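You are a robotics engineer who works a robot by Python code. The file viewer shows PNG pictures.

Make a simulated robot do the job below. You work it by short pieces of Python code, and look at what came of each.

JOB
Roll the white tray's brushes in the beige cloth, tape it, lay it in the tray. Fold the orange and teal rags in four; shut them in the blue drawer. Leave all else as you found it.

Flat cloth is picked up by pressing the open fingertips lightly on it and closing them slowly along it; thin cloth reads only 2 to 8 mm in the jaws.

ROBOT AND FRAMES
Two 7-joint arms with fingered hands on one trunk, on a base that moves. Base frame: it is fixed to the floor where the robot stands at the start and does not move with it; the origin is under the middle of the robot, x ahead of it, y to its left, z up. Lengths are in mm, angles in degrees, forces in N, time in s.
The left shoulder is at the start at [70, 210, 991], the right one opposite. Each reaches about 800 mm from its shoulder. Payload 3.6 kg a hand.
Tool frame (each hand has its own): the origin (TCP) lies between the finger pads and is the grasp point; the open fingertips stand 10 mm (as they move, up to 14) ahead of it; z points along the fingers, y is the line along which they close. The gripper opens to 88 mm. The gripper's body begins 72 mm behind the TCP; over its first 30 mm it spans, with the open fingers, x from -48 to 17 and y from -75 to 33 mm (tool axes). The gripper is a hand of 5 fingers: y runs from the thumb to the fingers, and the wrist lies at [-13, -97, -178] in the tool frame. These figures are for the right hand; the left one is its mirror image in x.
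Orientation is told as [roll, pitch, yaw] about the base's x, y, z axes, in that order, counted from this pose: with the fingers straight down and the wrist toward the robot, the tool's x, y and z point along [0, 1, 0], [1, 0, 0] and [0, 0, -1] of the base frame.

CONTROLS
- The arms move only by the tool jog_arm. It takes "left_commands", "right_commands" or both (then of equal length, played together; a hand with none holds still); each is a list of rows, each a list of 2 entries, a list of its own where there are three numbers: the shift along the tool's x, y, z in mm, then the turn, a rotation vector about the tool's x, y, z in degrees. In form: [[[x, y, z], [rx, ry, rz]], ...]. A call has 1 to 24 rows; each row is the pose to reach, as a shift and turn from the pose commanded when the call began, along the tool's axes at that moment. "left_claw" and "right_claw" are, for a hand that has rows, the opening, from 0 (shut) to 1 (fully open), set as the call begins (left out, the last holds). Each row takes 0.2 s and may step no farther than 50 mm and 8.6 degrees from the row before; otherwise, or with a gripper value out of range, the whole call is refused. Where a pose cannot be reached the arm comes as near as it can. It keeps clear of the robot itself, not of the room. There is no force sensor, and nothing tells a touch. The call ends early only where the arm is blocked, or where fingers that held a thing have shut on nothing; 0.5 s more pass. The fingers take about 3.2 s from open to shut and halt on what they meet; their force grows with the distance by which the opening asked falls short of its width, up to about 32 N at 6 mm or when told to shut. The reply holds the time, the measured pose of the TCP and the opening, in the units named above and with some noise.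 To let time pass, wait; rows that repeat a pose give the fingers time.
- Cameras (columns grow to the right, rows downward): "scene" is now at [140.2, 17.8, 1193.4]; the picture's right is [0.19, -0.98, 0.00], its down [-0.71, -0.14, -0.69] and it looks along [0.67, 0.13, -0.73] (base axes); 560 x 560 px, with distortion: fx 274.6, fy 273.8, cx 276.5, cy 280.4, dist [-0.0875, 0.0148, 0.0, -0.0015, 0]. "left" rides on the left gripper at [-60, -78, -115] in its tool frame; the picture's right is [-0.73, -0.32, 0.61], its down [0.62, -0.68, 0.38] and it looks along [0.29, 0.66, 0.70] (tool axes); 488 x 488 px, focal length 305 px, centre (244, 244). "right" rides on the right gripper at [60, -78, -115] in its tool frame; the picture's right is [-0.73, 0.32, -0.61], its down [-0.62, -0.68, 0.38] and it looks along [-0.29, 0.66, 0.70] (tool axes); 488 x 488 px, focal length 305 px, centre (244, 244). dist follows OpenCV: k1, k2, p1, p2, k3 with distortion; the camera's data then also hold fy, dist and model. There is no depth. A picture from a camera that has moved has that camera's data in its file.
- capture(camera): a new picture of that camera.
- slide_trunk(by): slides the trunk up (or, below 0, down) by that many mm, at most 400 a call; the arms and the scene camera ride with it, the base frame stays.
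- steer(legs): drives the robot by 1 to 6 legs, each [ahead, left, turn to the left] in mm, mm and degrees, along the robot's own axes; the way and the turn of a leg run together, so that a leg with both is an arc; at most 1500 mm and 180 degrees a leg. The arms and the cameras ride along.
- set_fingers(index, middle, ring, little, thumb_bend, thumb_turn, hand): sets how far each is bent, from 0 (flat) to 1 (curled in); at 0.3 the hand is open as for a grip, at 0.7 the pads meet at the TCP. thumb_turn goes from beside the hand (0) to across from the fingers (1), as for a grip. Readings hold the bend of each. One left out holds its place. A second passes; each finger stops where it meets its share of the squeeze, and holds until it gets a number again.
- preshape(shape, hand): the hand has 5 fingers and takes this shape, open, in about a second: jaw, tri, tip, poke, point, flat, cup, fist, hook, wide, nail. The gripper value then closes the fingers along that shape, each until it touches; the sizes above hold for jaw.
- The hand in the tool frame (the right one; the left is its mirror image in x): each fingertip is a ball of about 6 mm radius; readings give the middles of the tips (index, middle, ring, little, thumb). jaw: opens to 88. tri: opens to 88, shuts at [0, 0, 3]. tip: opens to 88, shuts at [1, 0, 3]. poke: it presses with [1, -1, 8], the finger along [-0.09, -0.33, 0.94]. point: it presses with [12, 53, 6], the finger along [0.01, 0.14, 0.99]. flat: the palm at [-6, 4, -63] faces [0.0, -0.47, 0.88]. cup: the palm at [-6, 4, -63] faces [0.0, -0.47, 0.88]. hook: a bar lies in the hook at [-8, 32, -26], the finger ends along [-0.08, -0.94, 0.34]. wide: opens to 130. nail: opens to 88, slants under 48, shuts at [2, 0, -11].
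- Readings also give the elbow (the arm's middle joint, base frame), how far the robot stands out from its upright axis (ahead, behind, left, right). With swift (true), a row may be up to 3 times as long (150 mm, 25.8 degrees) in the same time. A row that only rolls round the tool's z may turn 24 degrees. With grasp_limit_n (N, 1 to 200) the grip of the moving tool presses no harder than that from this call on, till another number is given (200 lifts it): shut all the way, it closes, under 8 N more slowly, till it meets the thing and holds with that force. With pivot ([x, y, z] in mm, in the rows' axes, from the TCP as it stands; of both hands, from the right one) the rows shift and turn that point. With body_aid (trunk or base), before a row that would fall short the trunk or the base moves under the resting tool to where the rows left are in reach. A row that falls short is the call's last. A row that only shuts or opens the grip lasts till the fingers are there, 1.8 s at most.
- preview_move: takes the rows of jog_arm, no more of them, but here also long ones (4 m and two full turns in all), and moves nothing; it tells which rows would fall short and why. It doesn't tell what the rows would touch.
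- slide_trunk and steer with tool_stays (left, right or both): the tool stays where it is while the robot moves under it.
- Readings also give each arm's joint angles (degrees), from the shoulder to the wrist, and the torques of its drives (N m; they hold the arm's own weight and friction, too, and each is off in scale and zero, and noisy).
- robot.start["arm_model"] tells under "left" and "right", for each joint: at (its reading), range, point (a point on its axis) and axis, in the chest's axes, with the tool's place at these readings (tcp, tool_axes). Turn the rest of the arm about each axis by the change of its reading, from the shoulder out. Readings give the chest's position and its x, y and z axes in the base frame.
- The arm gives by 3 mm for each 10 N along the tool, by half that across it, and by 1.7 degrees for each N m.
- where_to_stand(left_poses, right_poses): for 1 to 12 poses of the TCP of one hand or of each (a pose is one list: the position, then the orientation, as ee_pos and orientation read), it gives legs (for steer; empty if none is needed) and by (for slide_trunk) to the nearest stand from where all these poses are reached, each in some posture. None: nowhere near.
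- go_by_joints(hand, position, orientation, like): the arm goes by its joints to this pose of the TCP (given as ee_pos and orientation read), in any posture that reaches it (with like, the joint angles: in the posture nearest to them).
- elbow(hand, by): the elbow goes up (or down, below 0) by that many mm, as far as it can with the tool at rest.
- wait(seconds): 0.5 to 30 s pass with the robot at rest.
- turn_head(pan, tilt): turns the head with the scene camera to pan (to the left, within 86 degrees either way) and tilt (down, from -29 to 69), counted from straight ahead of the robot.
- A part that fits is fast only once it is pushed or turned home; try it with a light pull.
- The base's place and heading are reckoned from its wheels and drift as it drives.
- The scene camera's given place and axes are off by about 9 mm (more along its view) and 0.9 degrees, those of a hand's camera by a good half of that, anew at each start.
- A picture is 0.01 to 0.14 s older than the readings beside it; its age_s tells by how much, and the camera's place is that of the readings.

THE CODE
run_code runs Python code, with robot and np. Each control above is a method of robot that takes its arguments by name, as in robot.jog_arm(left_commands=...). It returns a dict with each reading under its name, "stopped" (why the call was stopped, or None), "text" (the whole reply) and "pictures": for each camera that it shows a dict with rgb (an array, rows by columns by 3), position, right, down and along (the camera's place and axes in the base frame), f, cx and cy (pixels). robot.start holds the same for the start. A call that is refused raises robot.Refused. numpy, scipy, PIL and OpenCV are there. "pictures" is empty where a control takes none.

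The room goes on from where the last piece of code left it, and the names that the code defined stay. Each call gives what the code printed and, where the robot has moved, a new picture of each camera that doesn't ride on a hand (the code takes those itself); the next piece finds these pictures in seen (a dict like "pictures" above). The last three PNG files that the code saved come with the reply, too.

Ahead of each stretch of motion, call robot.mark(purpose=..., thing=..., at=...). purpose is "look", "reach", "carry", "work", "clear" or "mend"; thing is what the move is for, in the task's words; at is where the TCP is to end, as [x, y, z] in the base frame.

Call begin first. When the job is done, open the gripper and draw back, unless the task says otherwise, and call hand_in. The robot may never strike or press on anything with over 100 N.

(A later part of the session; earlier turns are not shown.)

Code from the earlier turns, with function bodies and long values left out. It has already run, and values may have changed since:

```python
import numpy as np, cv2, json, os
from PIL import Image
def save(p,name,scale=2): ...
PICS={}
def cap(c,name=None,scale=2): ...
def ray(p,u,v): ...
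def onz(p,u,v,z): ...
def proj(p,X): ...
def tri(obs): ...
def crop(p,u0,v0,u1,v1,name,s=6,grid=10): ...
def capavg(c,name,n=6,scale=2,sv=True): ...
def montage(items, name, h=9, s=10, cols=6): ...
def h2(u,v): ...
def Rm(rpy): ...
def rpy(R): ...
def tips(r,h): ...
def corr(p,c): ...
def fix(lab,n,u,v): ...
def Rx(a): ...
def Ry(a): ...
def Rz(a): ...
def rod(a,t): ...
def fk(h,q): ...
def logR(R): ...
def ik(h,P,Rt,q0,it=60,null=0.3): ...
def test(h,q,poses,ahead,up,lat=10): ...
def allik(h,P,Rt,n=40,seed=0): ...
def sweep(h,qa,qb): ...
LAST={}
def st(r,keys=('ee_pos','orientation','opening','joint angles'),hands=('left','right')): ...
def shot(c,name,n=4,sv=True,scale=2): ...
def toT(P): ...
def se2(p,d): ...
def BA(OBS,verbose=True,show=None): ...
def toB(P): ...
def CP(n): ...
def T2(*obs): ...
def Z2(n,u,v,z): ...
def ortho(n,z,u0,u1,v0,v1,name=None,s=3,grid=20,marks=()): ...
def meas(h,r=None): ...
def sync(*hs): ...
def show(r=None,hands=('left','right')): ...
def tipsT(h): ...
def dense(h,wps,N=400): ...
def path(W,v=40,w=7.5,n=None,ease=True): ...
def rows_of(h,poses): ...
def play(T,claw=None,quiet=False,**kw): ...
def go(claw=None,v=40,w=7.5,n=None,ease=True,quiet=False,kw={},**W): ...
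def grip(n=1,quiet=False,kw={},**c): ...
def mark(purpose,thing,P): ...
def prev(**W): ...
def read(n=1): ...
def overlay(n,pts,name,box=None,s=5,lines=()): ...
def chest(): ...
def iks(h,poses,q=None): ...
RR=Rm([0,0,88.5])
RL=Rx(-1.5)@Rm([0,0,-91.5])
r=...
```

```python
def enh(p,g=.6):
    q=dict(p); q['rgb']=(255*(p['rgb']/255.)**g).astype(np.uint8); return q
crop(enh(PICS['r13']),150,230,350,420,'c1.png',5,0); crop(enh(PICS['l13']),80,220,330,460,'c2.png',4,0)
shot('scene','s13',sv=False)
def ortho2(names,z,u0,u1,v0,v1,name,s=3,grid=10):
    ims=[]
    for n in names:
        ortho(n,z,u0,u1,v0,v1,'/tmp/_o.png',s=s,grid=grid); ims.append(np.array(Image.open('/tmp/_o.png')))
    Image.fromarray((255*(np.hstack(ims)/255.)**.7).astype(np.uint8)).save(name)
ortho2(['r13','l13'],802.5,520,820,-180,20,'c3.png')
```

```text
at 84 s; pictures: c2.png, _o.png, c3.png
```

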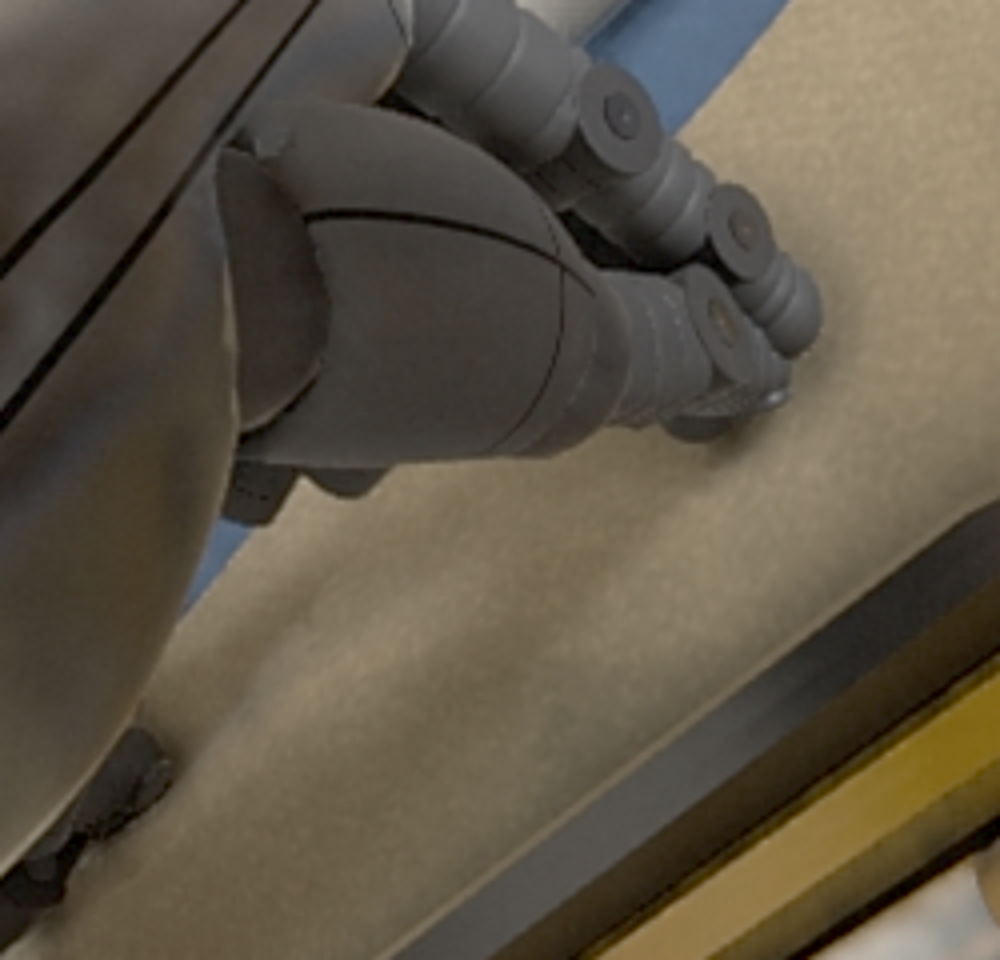

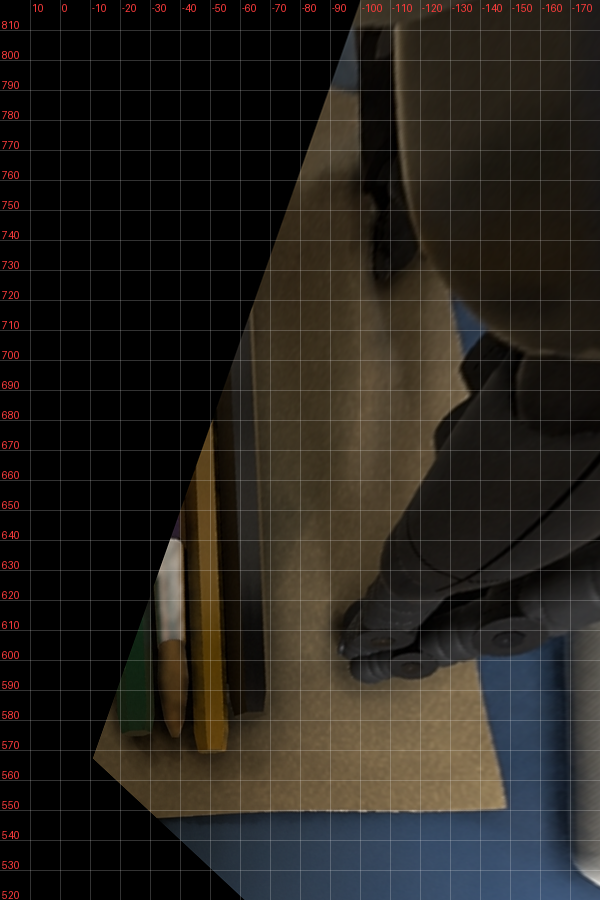

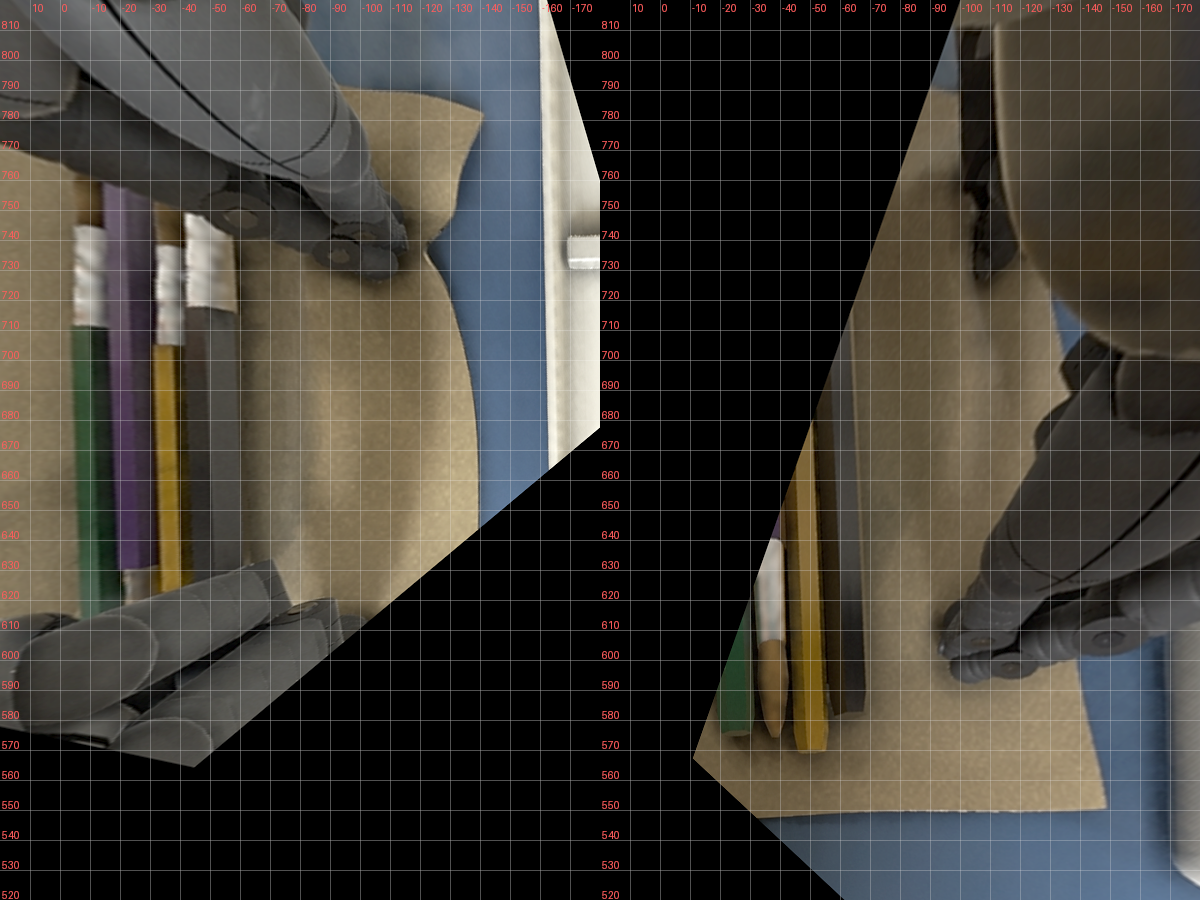

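```python
import io
def ortho2(names,z,u0,u1,v0,v1,name,s=3,grid=10,g=.7):
    ims=[]
    for n in names:
        b=io.BytesIO(); b.name='x.png'; ortho(n,z,u0,u1,v0,v1,b,s=s,grid=grid); b.seek(0); ims.append(np.array(Image.open(b)))
    Image.fromarray((255*(np.hstack(ims)/255.)**g).astype(np.uint8)).save(name)
def look(tag,cams=('right','left'),g=.7):
    for c in cams:
        n=c[0]+str(tag); shot(c,n,sv=False); save(enh(PICS[n],g),n+'.png')
r=go(right=[([738,-106,828],RR)],left=[([605,-99,828],RL)],v=6)
print(r['right_fingertips'],r['left_fingertips'])
look(14)
```

```text
t 86.0 stopped None
  right [ 737.9 -105.8  828.4] [ 0.2  0.  88.6] open 0.0 err [-0.1  0.2  0.4] q [ 64  42 -76  88 100 -60 -53]
  left [605.  -99.3 828.5] [  0.   -1.5 -91.6] open 0.0 err [-0.  -0.3  0.5] q [ 69  19 -92 104  73 -48  -7]
[[7.9, 0.5, 2.7], [-8.4, 0.4, 2.7], [-21.1, -5.0, -52.3], [-30.3, -6.0, -57.4], [0.4, -3.8, 3.2]] [[-8.1, 2.7, 3.5], [7.9, 1.1, 2.5], [20.0, -5.9, -49.6], [29.8, -6.7, -53.2], [0.2, -2.3, 2.6]]
at 88 s; pictures: scene, r14.png, l14.png
```

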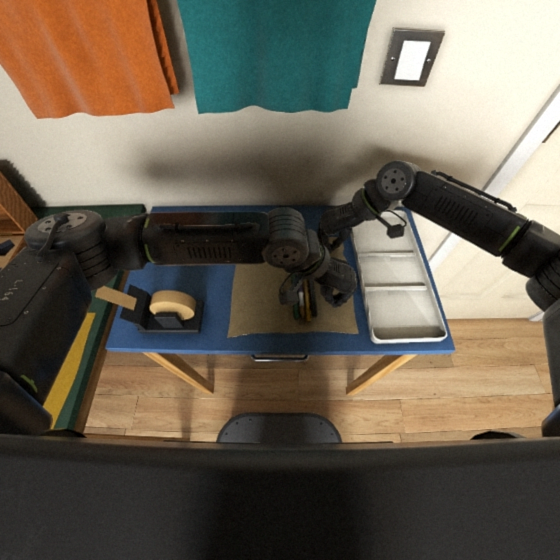

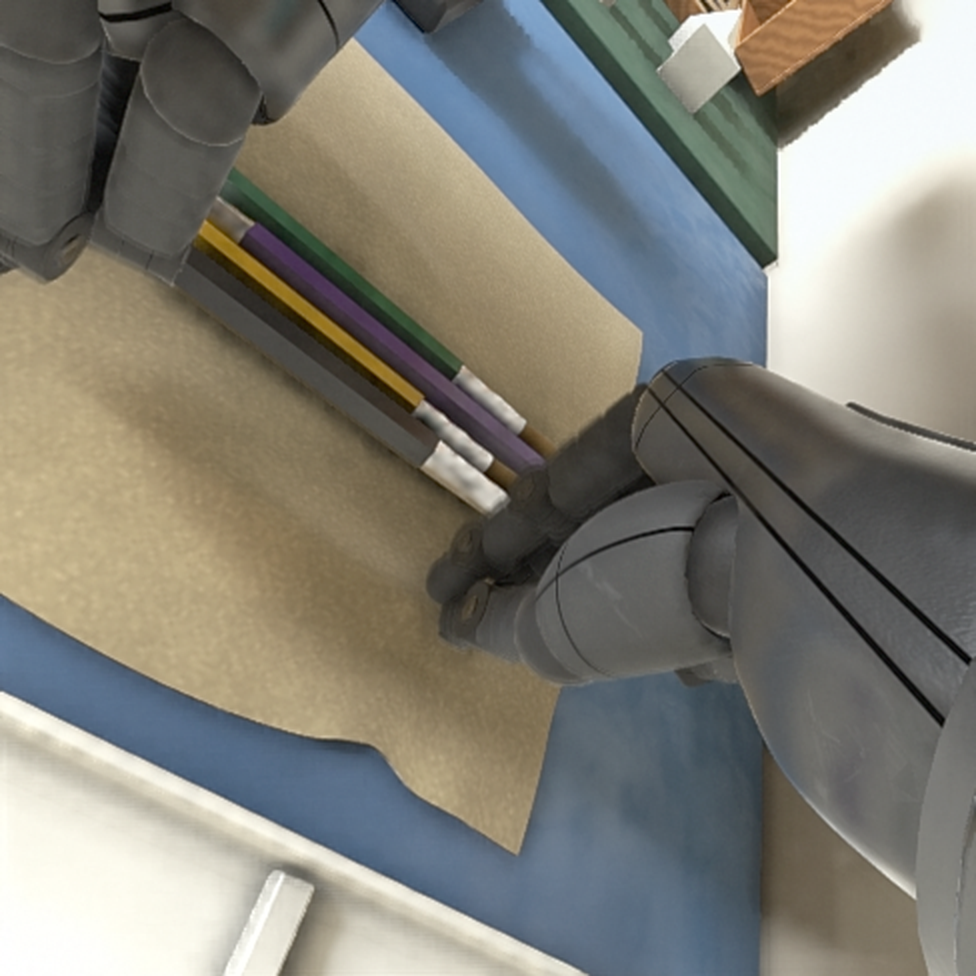

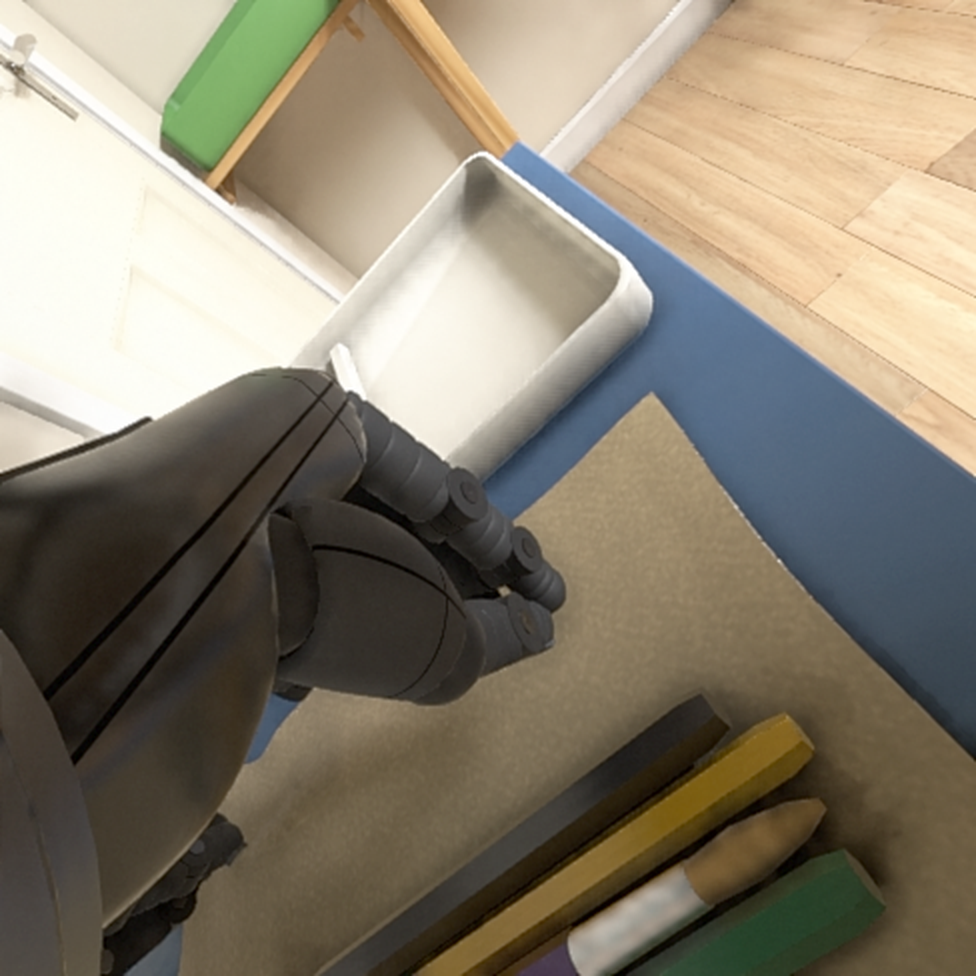

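```python
ortho2(['r14','l14'],803,520,820,-180,20,'c3.png')
```

```text
at 88 s; pictures: c3.png
```

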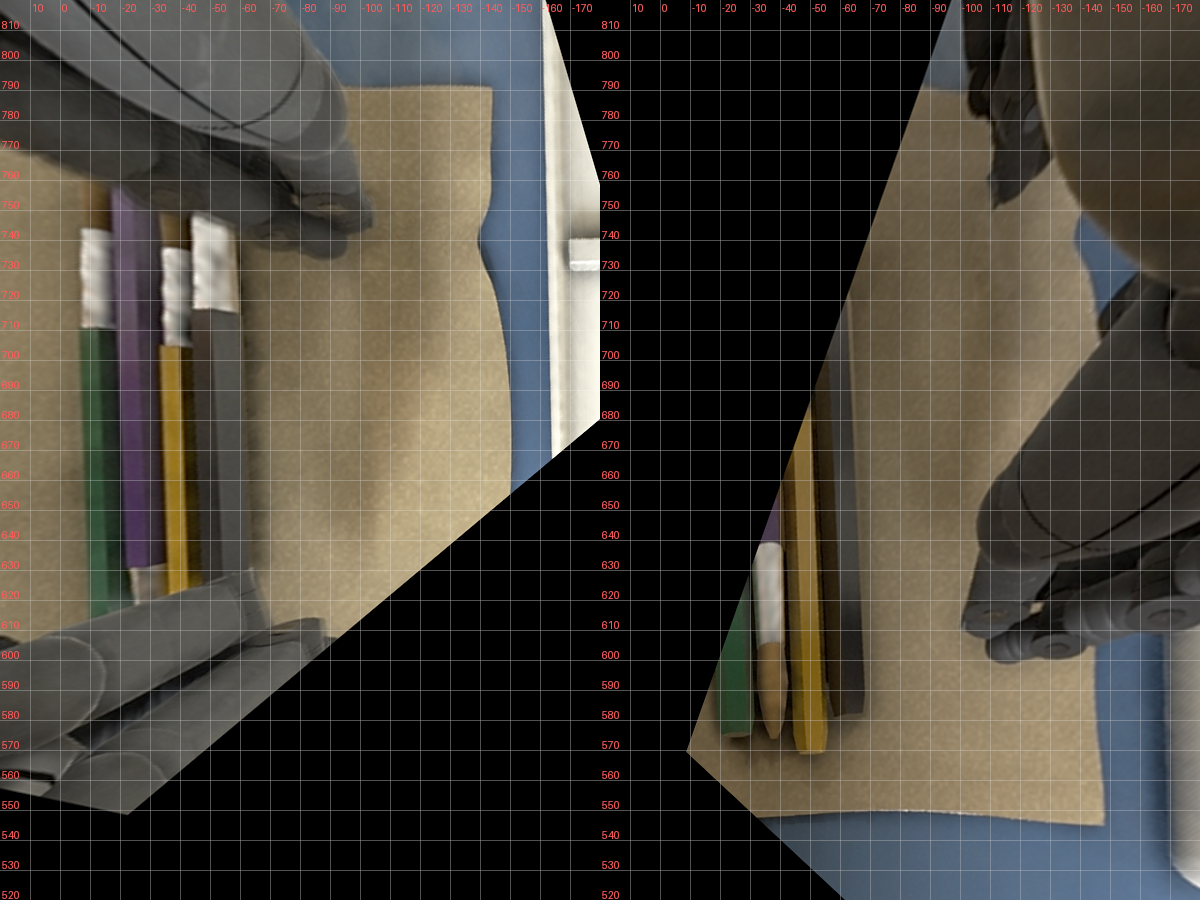

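```python
mark('mend','beige cloth',[735,-103,809])
RL=Rx(0.5)@Rm([0,0,-90]); RR=Rm([0,0,90])
r=go(right=[([735,-103.5,822],RR)],left=[([607,-106.5,822],RL)],n=9,claw={'left':54,'right':55},kw=dict(grasp_limit_n=200))
print(tipsT('right')[[0,1,4]]); print(tipsT('left')[[0,1,4]])
r=go(right=[([735,-103.5,808],RR)],left=[([607,-106.5,808],RL)],v=5)
print(tipsT('right')[[0,1,4]]); print(tipsT('left')[[0,1,4]])
```

```text
t 89.6 stopped None
  right [ 735.  -103.4  822.4] [-0.1 -0.1 90.1] open 55.1 err [-0.   0.1  0.4] q [ 64  42 -76  88 100 -60 -55]
  left [ 607.2 -106.4  822.5] [ -0.2   0.3 -90.1] open 52.4 err [0.2 0.1 0.5] q [ 69  16 -93 102  71 -49  -4]
[[ 727.2  -70.   819.6]
 [ 741.8  -69.3  819.6]
 [ 735.1 -136.9  819.1]]
[[ 600.  -138.4  819.5]
 [ 614.1 -139.   818.1]
 [ 606.8  -72.6  821. ]]
t 91.2 stopped None
  right [ 734.8 -103.1  809.6] [-0.1 -0.1 90.1] open 55.3 err [-0.2  0.4  1.6] q [ 62  41 -77  86 100 -59 -56]
  left [ 607.6 -107.2  810.4] [  0.   0. -90.] open 52.4 err [ 0.6 -0.7  2.4] q [ 68  16 -93 101  70 -48  -5]
[[ 727.1  -69.8  806.8]
 [ 741.7  -69.9  806. ]
 [ 735.2 -137.9  806.3]]
[[ 600.5 -139.3  807.5]
 [ 614.8 -140.5  807.2]
 [ 607.2  -73.4  808.7]]
at 91 s; pictures: scene
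```

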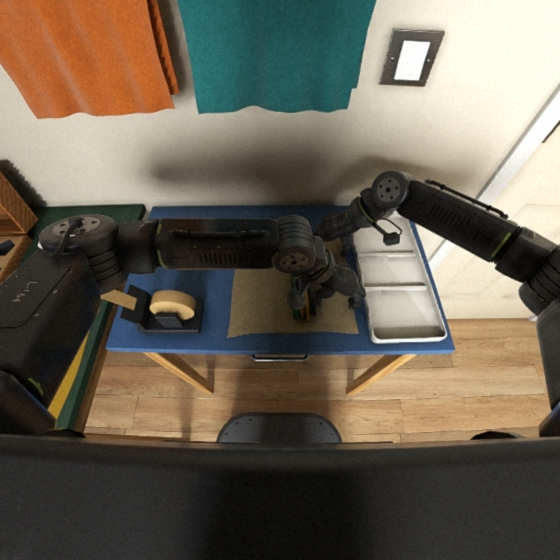

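```python
mark('work','beige cloth',[735,-92,808])
r=go(right=[([735,-98,808],RR)],left=[([607,-101,808.3],RL)],n=6,claw={'left':24,'right':24},kw=dict(grasp_limit_n=7))
print(tipsT('right')[[0,1,4]]); print(tipsT('left')[[0,1,4]])
look(15)
```

```text
t 93.8 stopped None
  right [734.7 -98.2 809.4] [-0.1 -0.1 90.1] open 17.6 err [-0.3 -0.2  1.4] q [ 62  40 -77  86  99 -59 -55]
  left [ 606.9 -102.1  810.2] [ -0.1   0.4 -90.1] open 17.8 err [-0.1 -1.1  1.9] q [ 68  17 -93 102  70 -48  -5]
[[ 728.4  -87.1  806.1]
 [ 742.5  -84.   806.2]
 [ 733.5 -112.4  807.9]]
[[ 600.9 -115.   806.5]
 [ 614.  -117.   808.4]
 [ 607.   -90.2  807.4]]
at 94 s; pictures: scene, r15.png, l15.png
```

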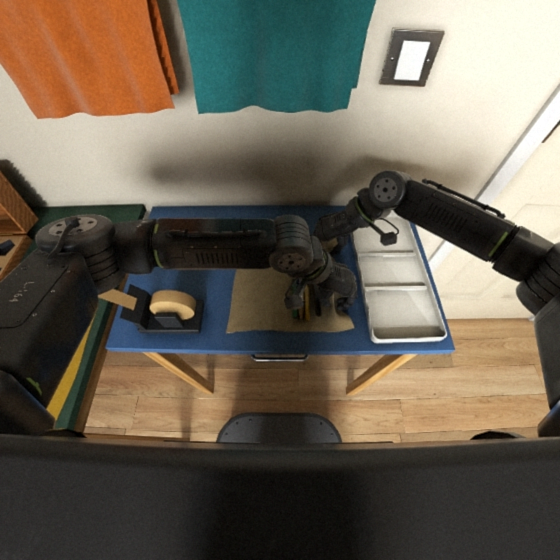

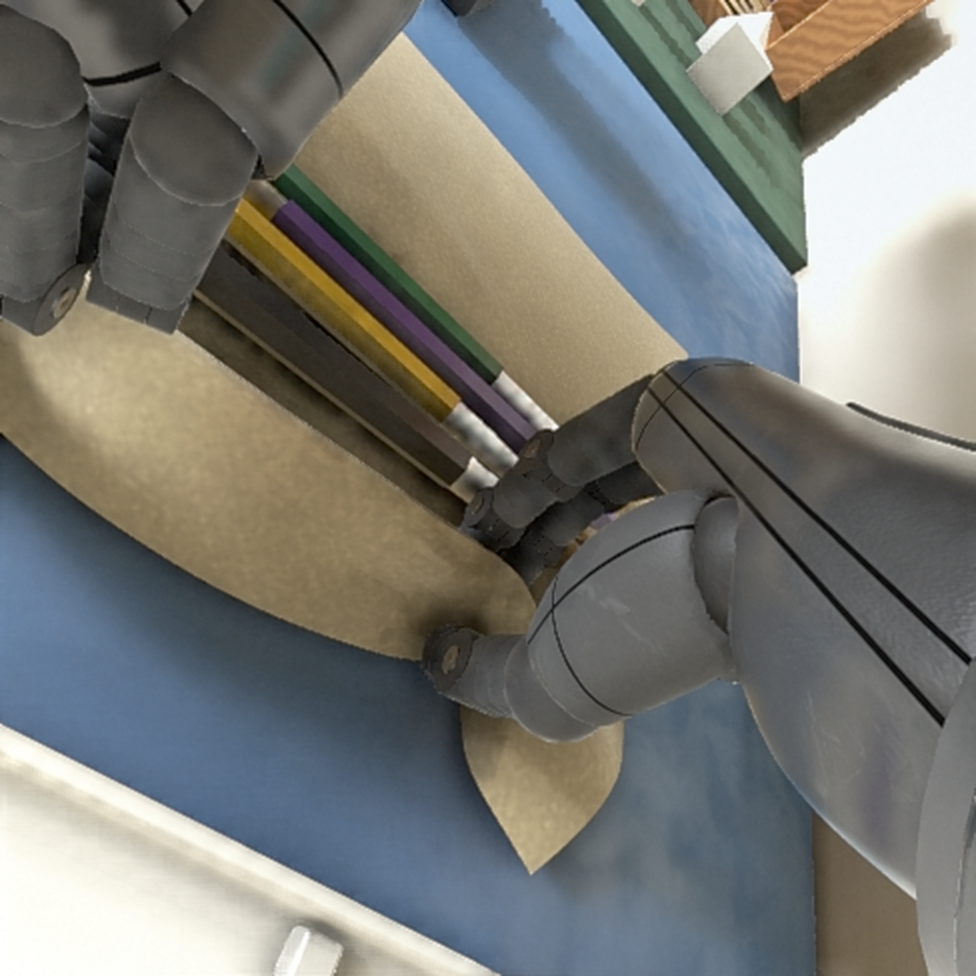

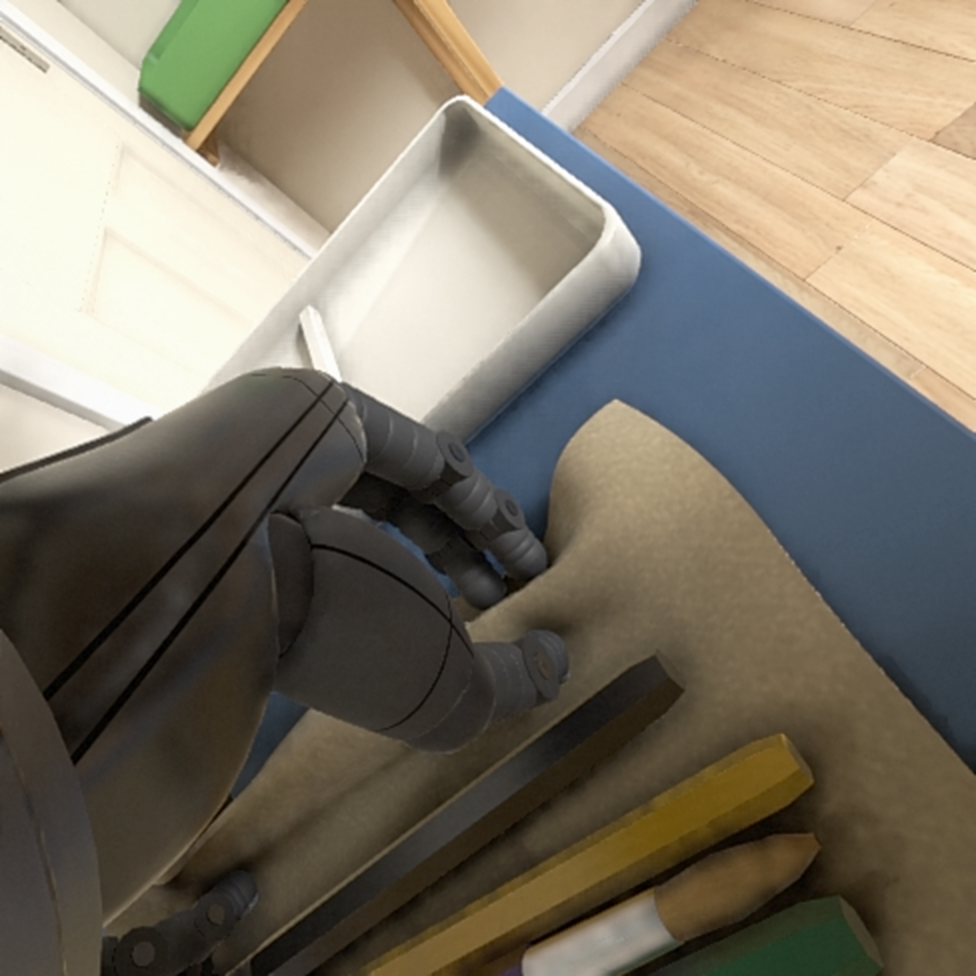

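```python
r=go(right=[([735,-94,808.5],RR)],left=[([607,-97,809],RL)],n=5,claw={'left':0,'right':0},kw=dict(grasp_limit_n=15))
print(r['right_fingertips'],r['left_fingertips'])
r=go(right=[([735,-88,830],RR)],left=[([607,-91,830],RL)],v=6)
look(16)
```

```text
t 95.6 stopped None
  right [735.3 -93.9 809.4] [-0.1 -0.1 90.1] open 5.6 err [0.3 0.1 0.9] q [ 63  40 -77  86  99 -59 -55]
  left [607.  -97.3 810.2] [ -0.1   0.5 -90.1] open 6.1 err [ 0.  -0.3  1.2] q [ 68  18 -93 102  70 -48  -5]
[[7.6, 7.4, 2.9], [-7.3, 4.6, 0.8], [-20.9, -3.6, -54.7], [-30.9, -5.4, -59.0], [1.9, -4.8, 0.2]] [[-7.7, 7.1, 3.0], [9.1, 7.5, 1.5], [19.9, -3.9, -55.5], [30.7, -5.0, -58.9], [-0.8, -3.5, 0.2]]
t 97.4 stopped None
  right [734.8 -87.7 829.9] [-0.1 -0.1 90.1] open 0.0 err [-0.2  0.3 -0.1] q [ 66  40 -78  88 100 -60 -52]
  left [607.5 -91.1 830.7] [ -0.1   0.5 -90.1] open 5.8 err [ 0.5 -0.1  0.7] q [ 71  19 -93 105  72 -50  -4]
at 98 s; pictures: scene, r16.png, l16.png
```

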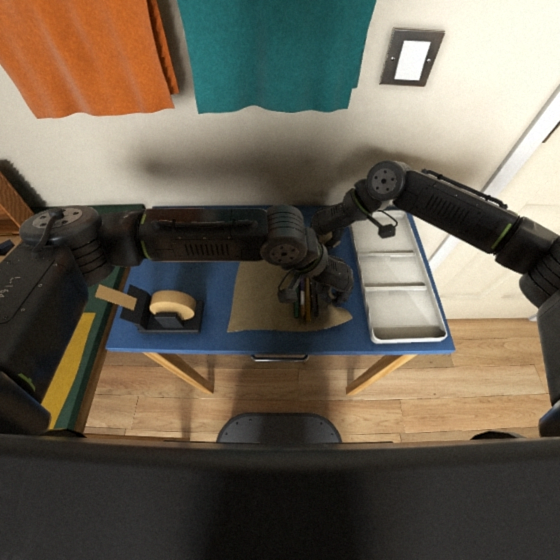

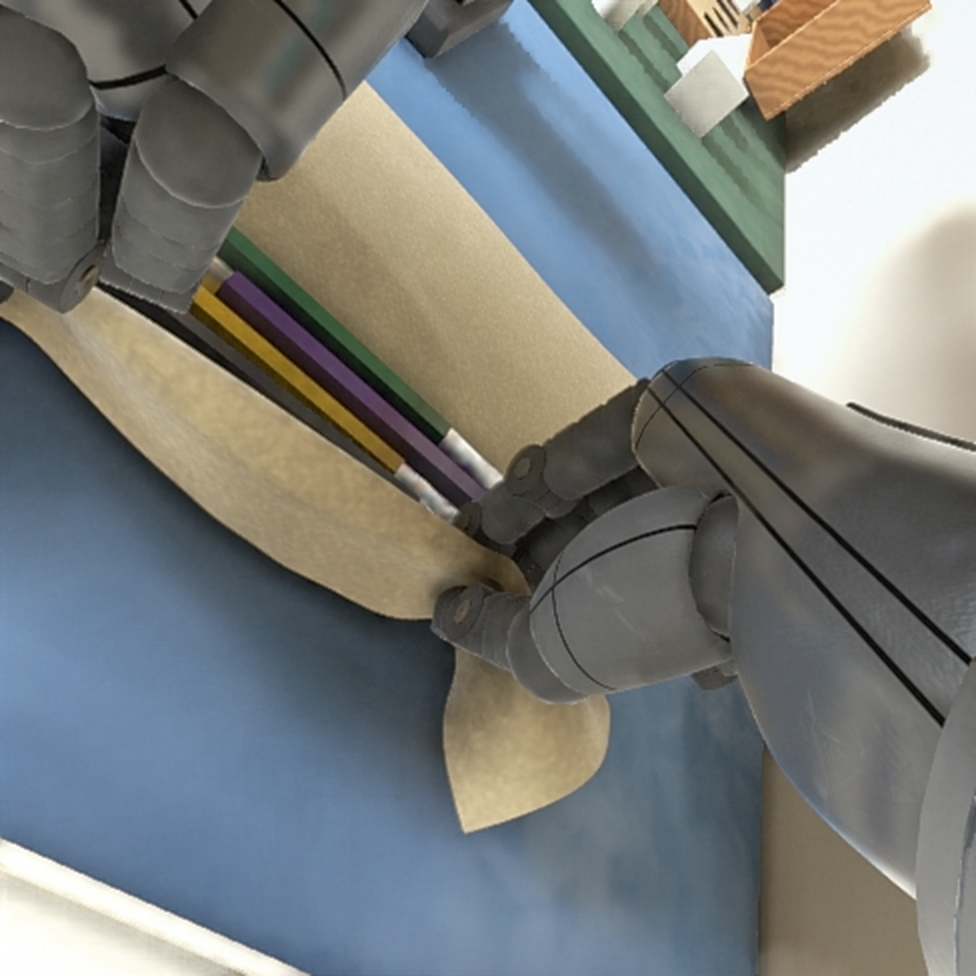

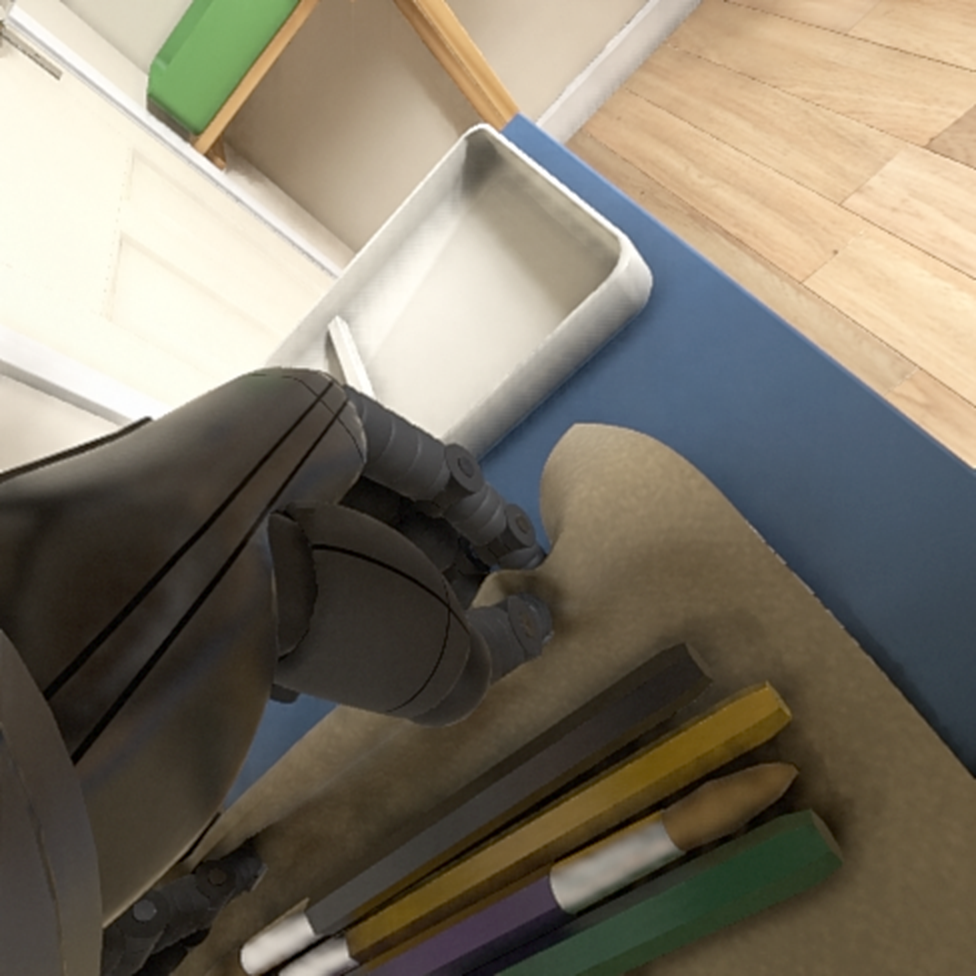

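```python
mark('work','beige cloth',[735,-55,866])
r=go(right=[([735,-76,852],Rx(-4)@RR),([735,-52,868],Rx(-10)@RR)],left=[([607,-79,852],Rx(-2)@RL),([607,-55,868],Rx(-5)@RL)],v=8)
look(17); shot('scene','s17',sv=False); crop(enh(PICS['s17']),210,190,390,370,'c1.png',5,0)
```

```text
t 100.4 stopped None
  right [735.2 -51.7 868.6] [-0.3 10.  90.1] open 0.0 err [0.2 0.3 0.6] q [ 74  33 -81  90  92 -68 -37]
  left [607.2 -54.5 868.2] [ -0.2  -4.4 -90.1] open 5.8 err [0.2 0.5 0.2] q [ 72  29 -89 113  77 -48  -8]
at 101 s; pictures: scene, r17.png, l17.png, c1.png
```

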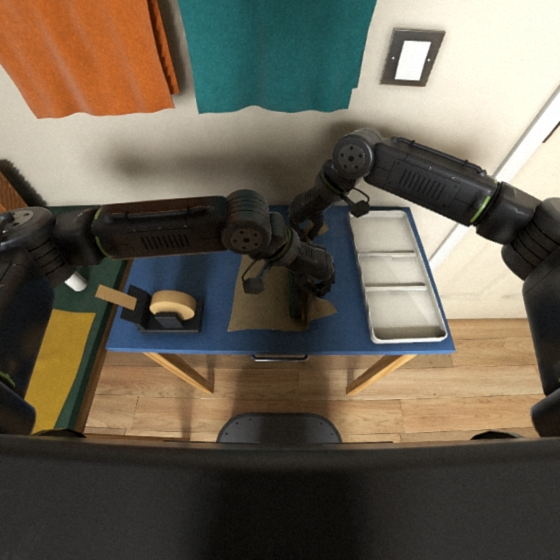

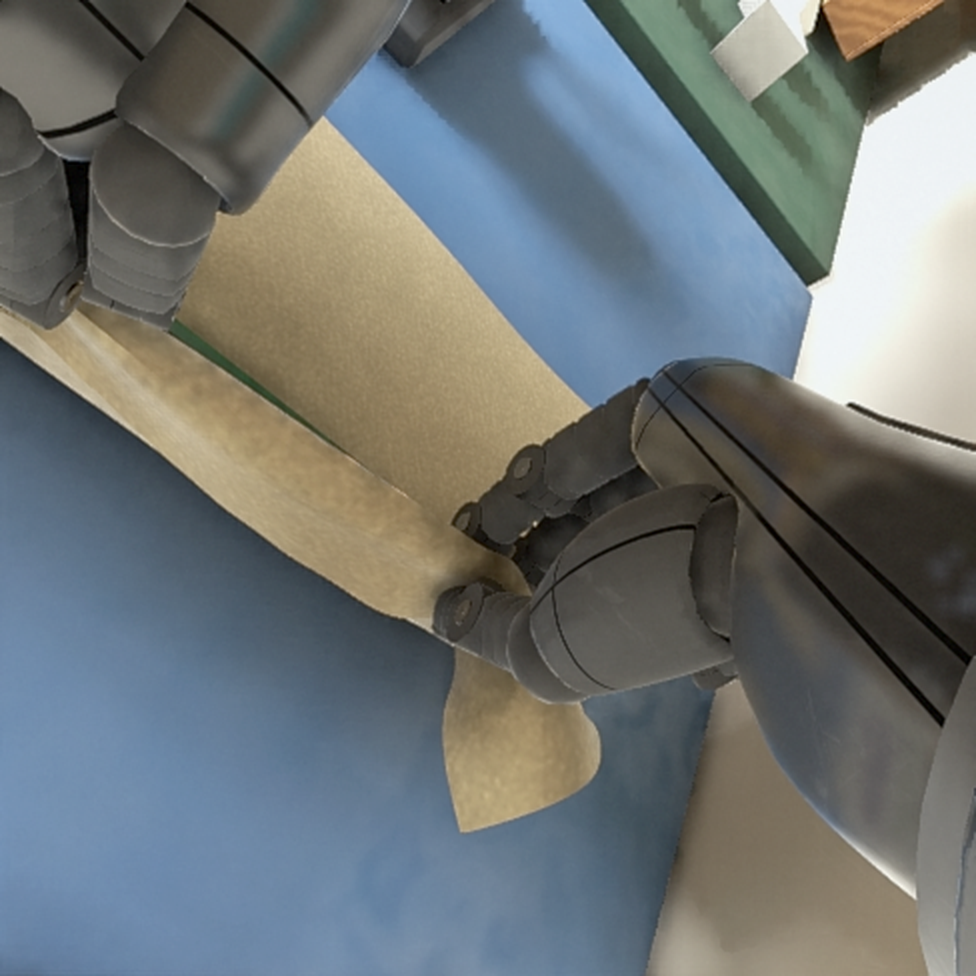

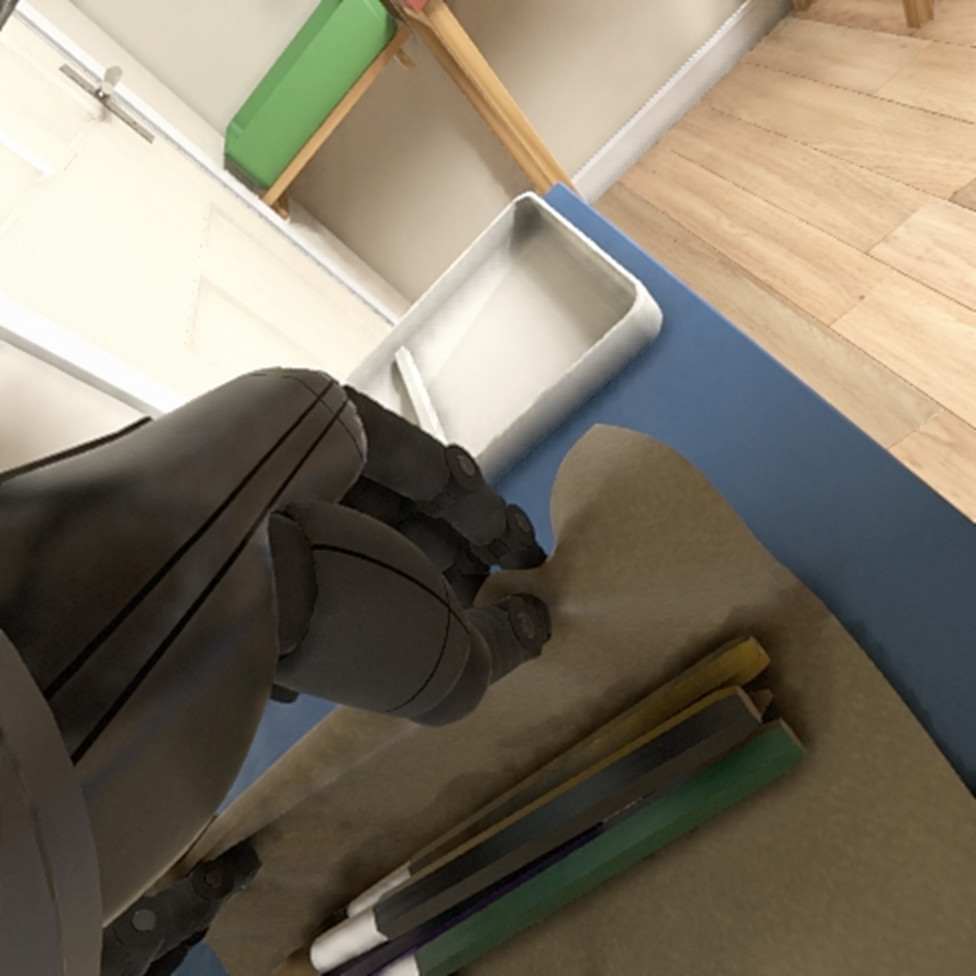

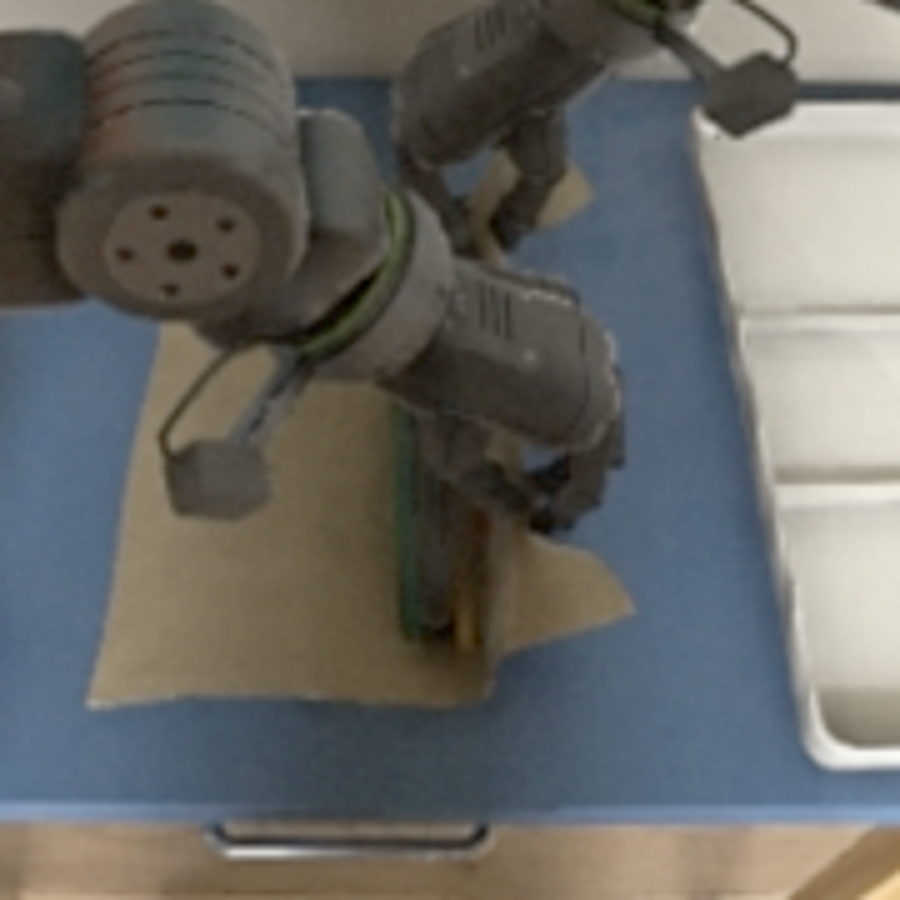

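```python
def TT(*obs): return tri([(CP(n),u,v) for n,u,v in obs])
c=lambda x,y:(210+x/5-.5,190+y/5-.5)
print('green',TT(('l17',*h2(791,738)),('s17',*c(411,634))))
print('yellow',TT(('l17',*h2(758,650)),('s17',*c(466,645))))
print('black',TT(('l17',*h2(748,702)),('s17',*c(436,622))))
print('corner',TT(('l17',*h2(597,424)),('s17',*c(635,608))))
print('far corner',TT(('r17',*h2(460,832)),('s17',*c(594,198))))
print('NL',onz(CP('s17'),*c(86,708),803))
RLe=Rx(-28)@RL; RRe=Rx(-38)@RR
iks('left',[([607,-5,838],RLe),([607,8,824],RLe)]); iks('right',[([735,-5,838],RRe),([735,8,824],RRe)])
print(toT(LAST['left_elbow']),toT(LAST['right_elbow']))
```

```text
green (array([577.6, -16. , 809.5]), [0.2, 0.2])
yellow (array([571.5, -37.5, 812.3]), [0.4, 0.4])
black (array([580.4, -26. , 815.9]), [0.2, 0.2])
corner (array([566.2, -96.1, 859.4]), [0.5, 0.5])
far corner (array([759.1, -96.6, 867. ]), [0.7, 0.7])
NL [547.7 113.  803. ]
   left [607  -5 838] q [ 37.  42. -62. 112.  95. -41. -50.] err 0.0 0.0 elbow [452. 403. 952.] wrist [620. 163. 951.]
   left [607   8 824] q [ 31.  41. -56. 111.  95. -45. -55.] err 0.0 0.0 elbow [434. 402. 937.] wrist [620. 176. 937.]
   right [735  -5 838] q [  91.    6. -111.   72.   97.  -71.  -25.] err 0.0 0.0 elbow [ 603. -207. 1134.] wrist [ 748.   28. 1038.]
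   right [735   8 824] q [  88.    4. -111.   68.   96.  -71.  -26.] err 0.0 0.0 elbow [ 602. -194. 1120.] wrist [ 748.   41. 1024.]
[ 559.8  342.9 1052. ] [ 558.9 -342.3 1070. ]
at 101 s; pictures: none, as the robot has not moved
```

```python
mark('work','beige cloth',[735,6,826])
RLe=Rx(-20)@RL; RRe=Rx(-38)@RR
r=go(right=[([735,-25,864],Rx(-22)@RR),([735,-3,846],Rx(-33)@RR),([735,6,826],RRe)],left=[([607,-27,864],Rx(-12)@RL),([607,-4,846],Rx(-18)@RL),([607,6,826],RLe)],v=10,w=4)
print(toT(LAST['left_elbow']),toT(LAST['right_elbow']))
look(18); shot('scene','s18',sv=False); crop(enh(PICS['s18']),190,190,370,370,'c1.png',5,0)
```

```text
t 104.2 stopped None
  right [735.2   6.4 825.7] [-0.1 37.8 90. ] open 0.0 err [ 0.2  0.4 -0.3] q [  88    5 -109   70   94  -72  -25]
  left [607.5   6.2 826. ] [ -0.  -19.3 -90.2] open 5.8 err [0.5 0.2 0. ] q [ 58  45 -86 114  94 -32 -40]
[ 494.3  415.8 1016. ] [ 600.8 -199.9 1120. ]
at 104 s; pictures: scene, r18.png, l18.png, c1.png
```

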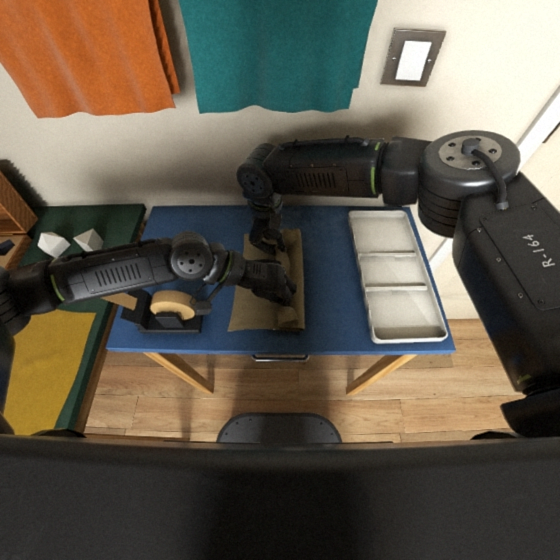

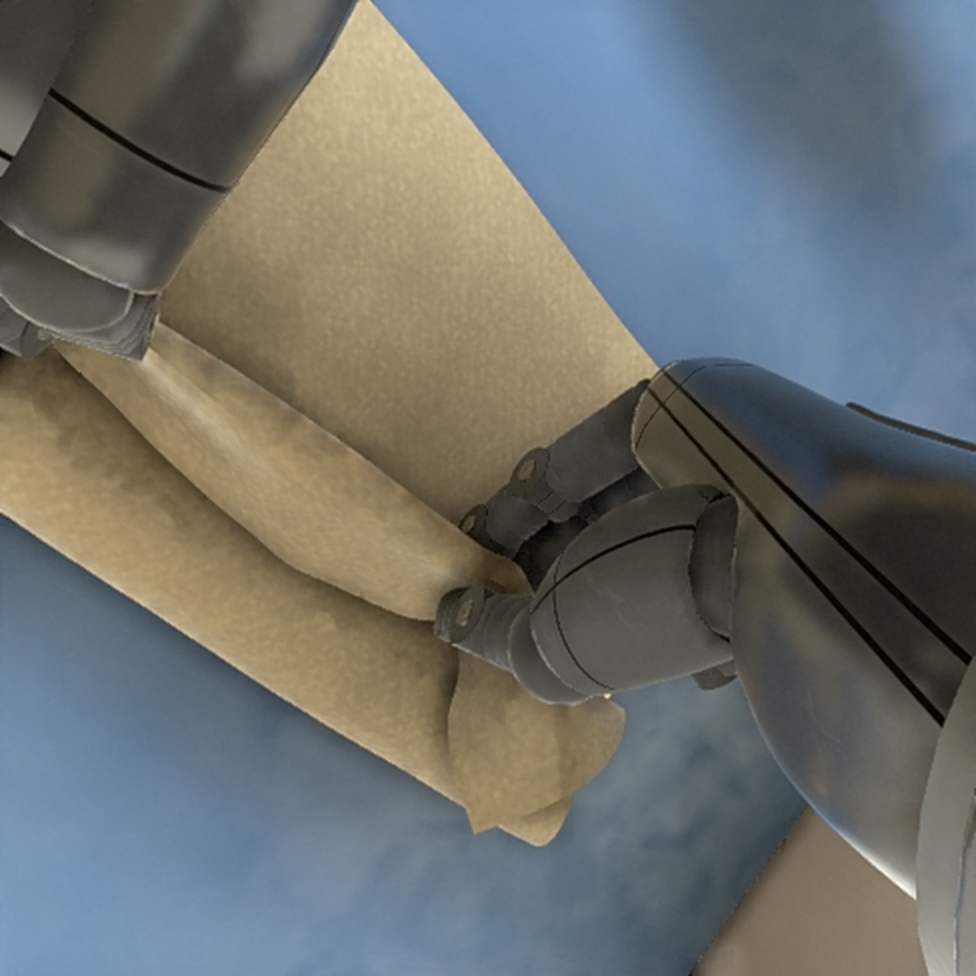

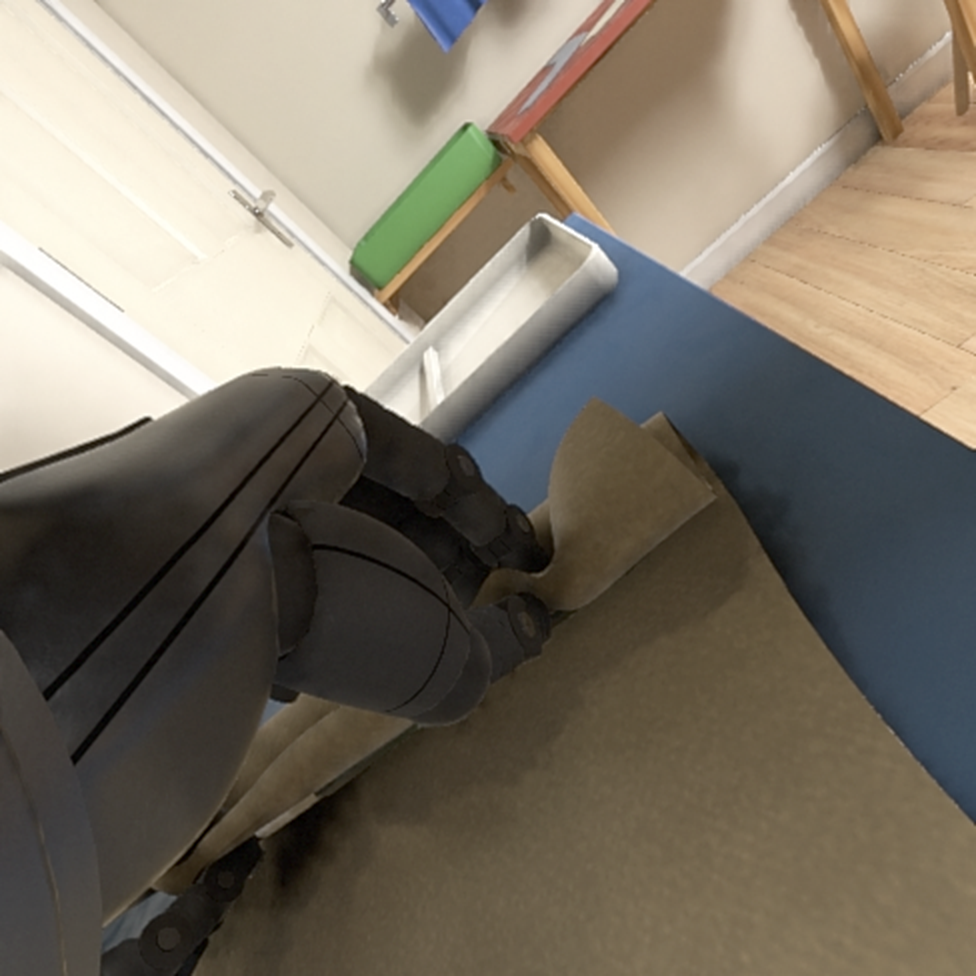

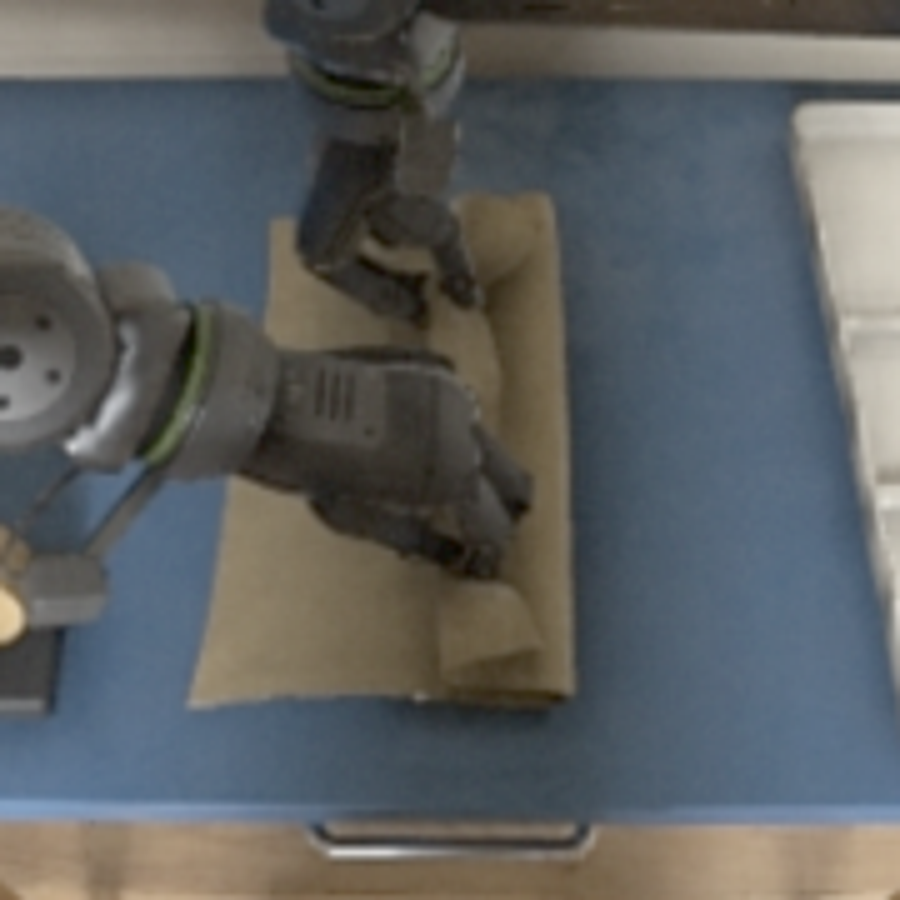

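```python
mark('clear','beige cloth',[725,10,875])
r=go(right=[([735,10,829],Rx(-33)@RR),([735,16,842],Rx(-22)@RR),([732,12,880],Rx(-5)@RR)],n=11,claw={'right':62},kw=dict(grasp_limit_n=200))
look(19); shot('scene','s19',sv=False); crop(enh(PICS['s19']),190,190,370,370,'c1.png',5,0)
```

```text
t 107.6 stopped None
  right [732.2  11.9 880.5] [ 0.   5.1 90.1] open 61.2 err [ 0.2 -0.1  0.5] q [ 84  26 -95  87 103 -55 -35]
at 108 s; pictures: scene, r19.png, l19.png, c1.png
```

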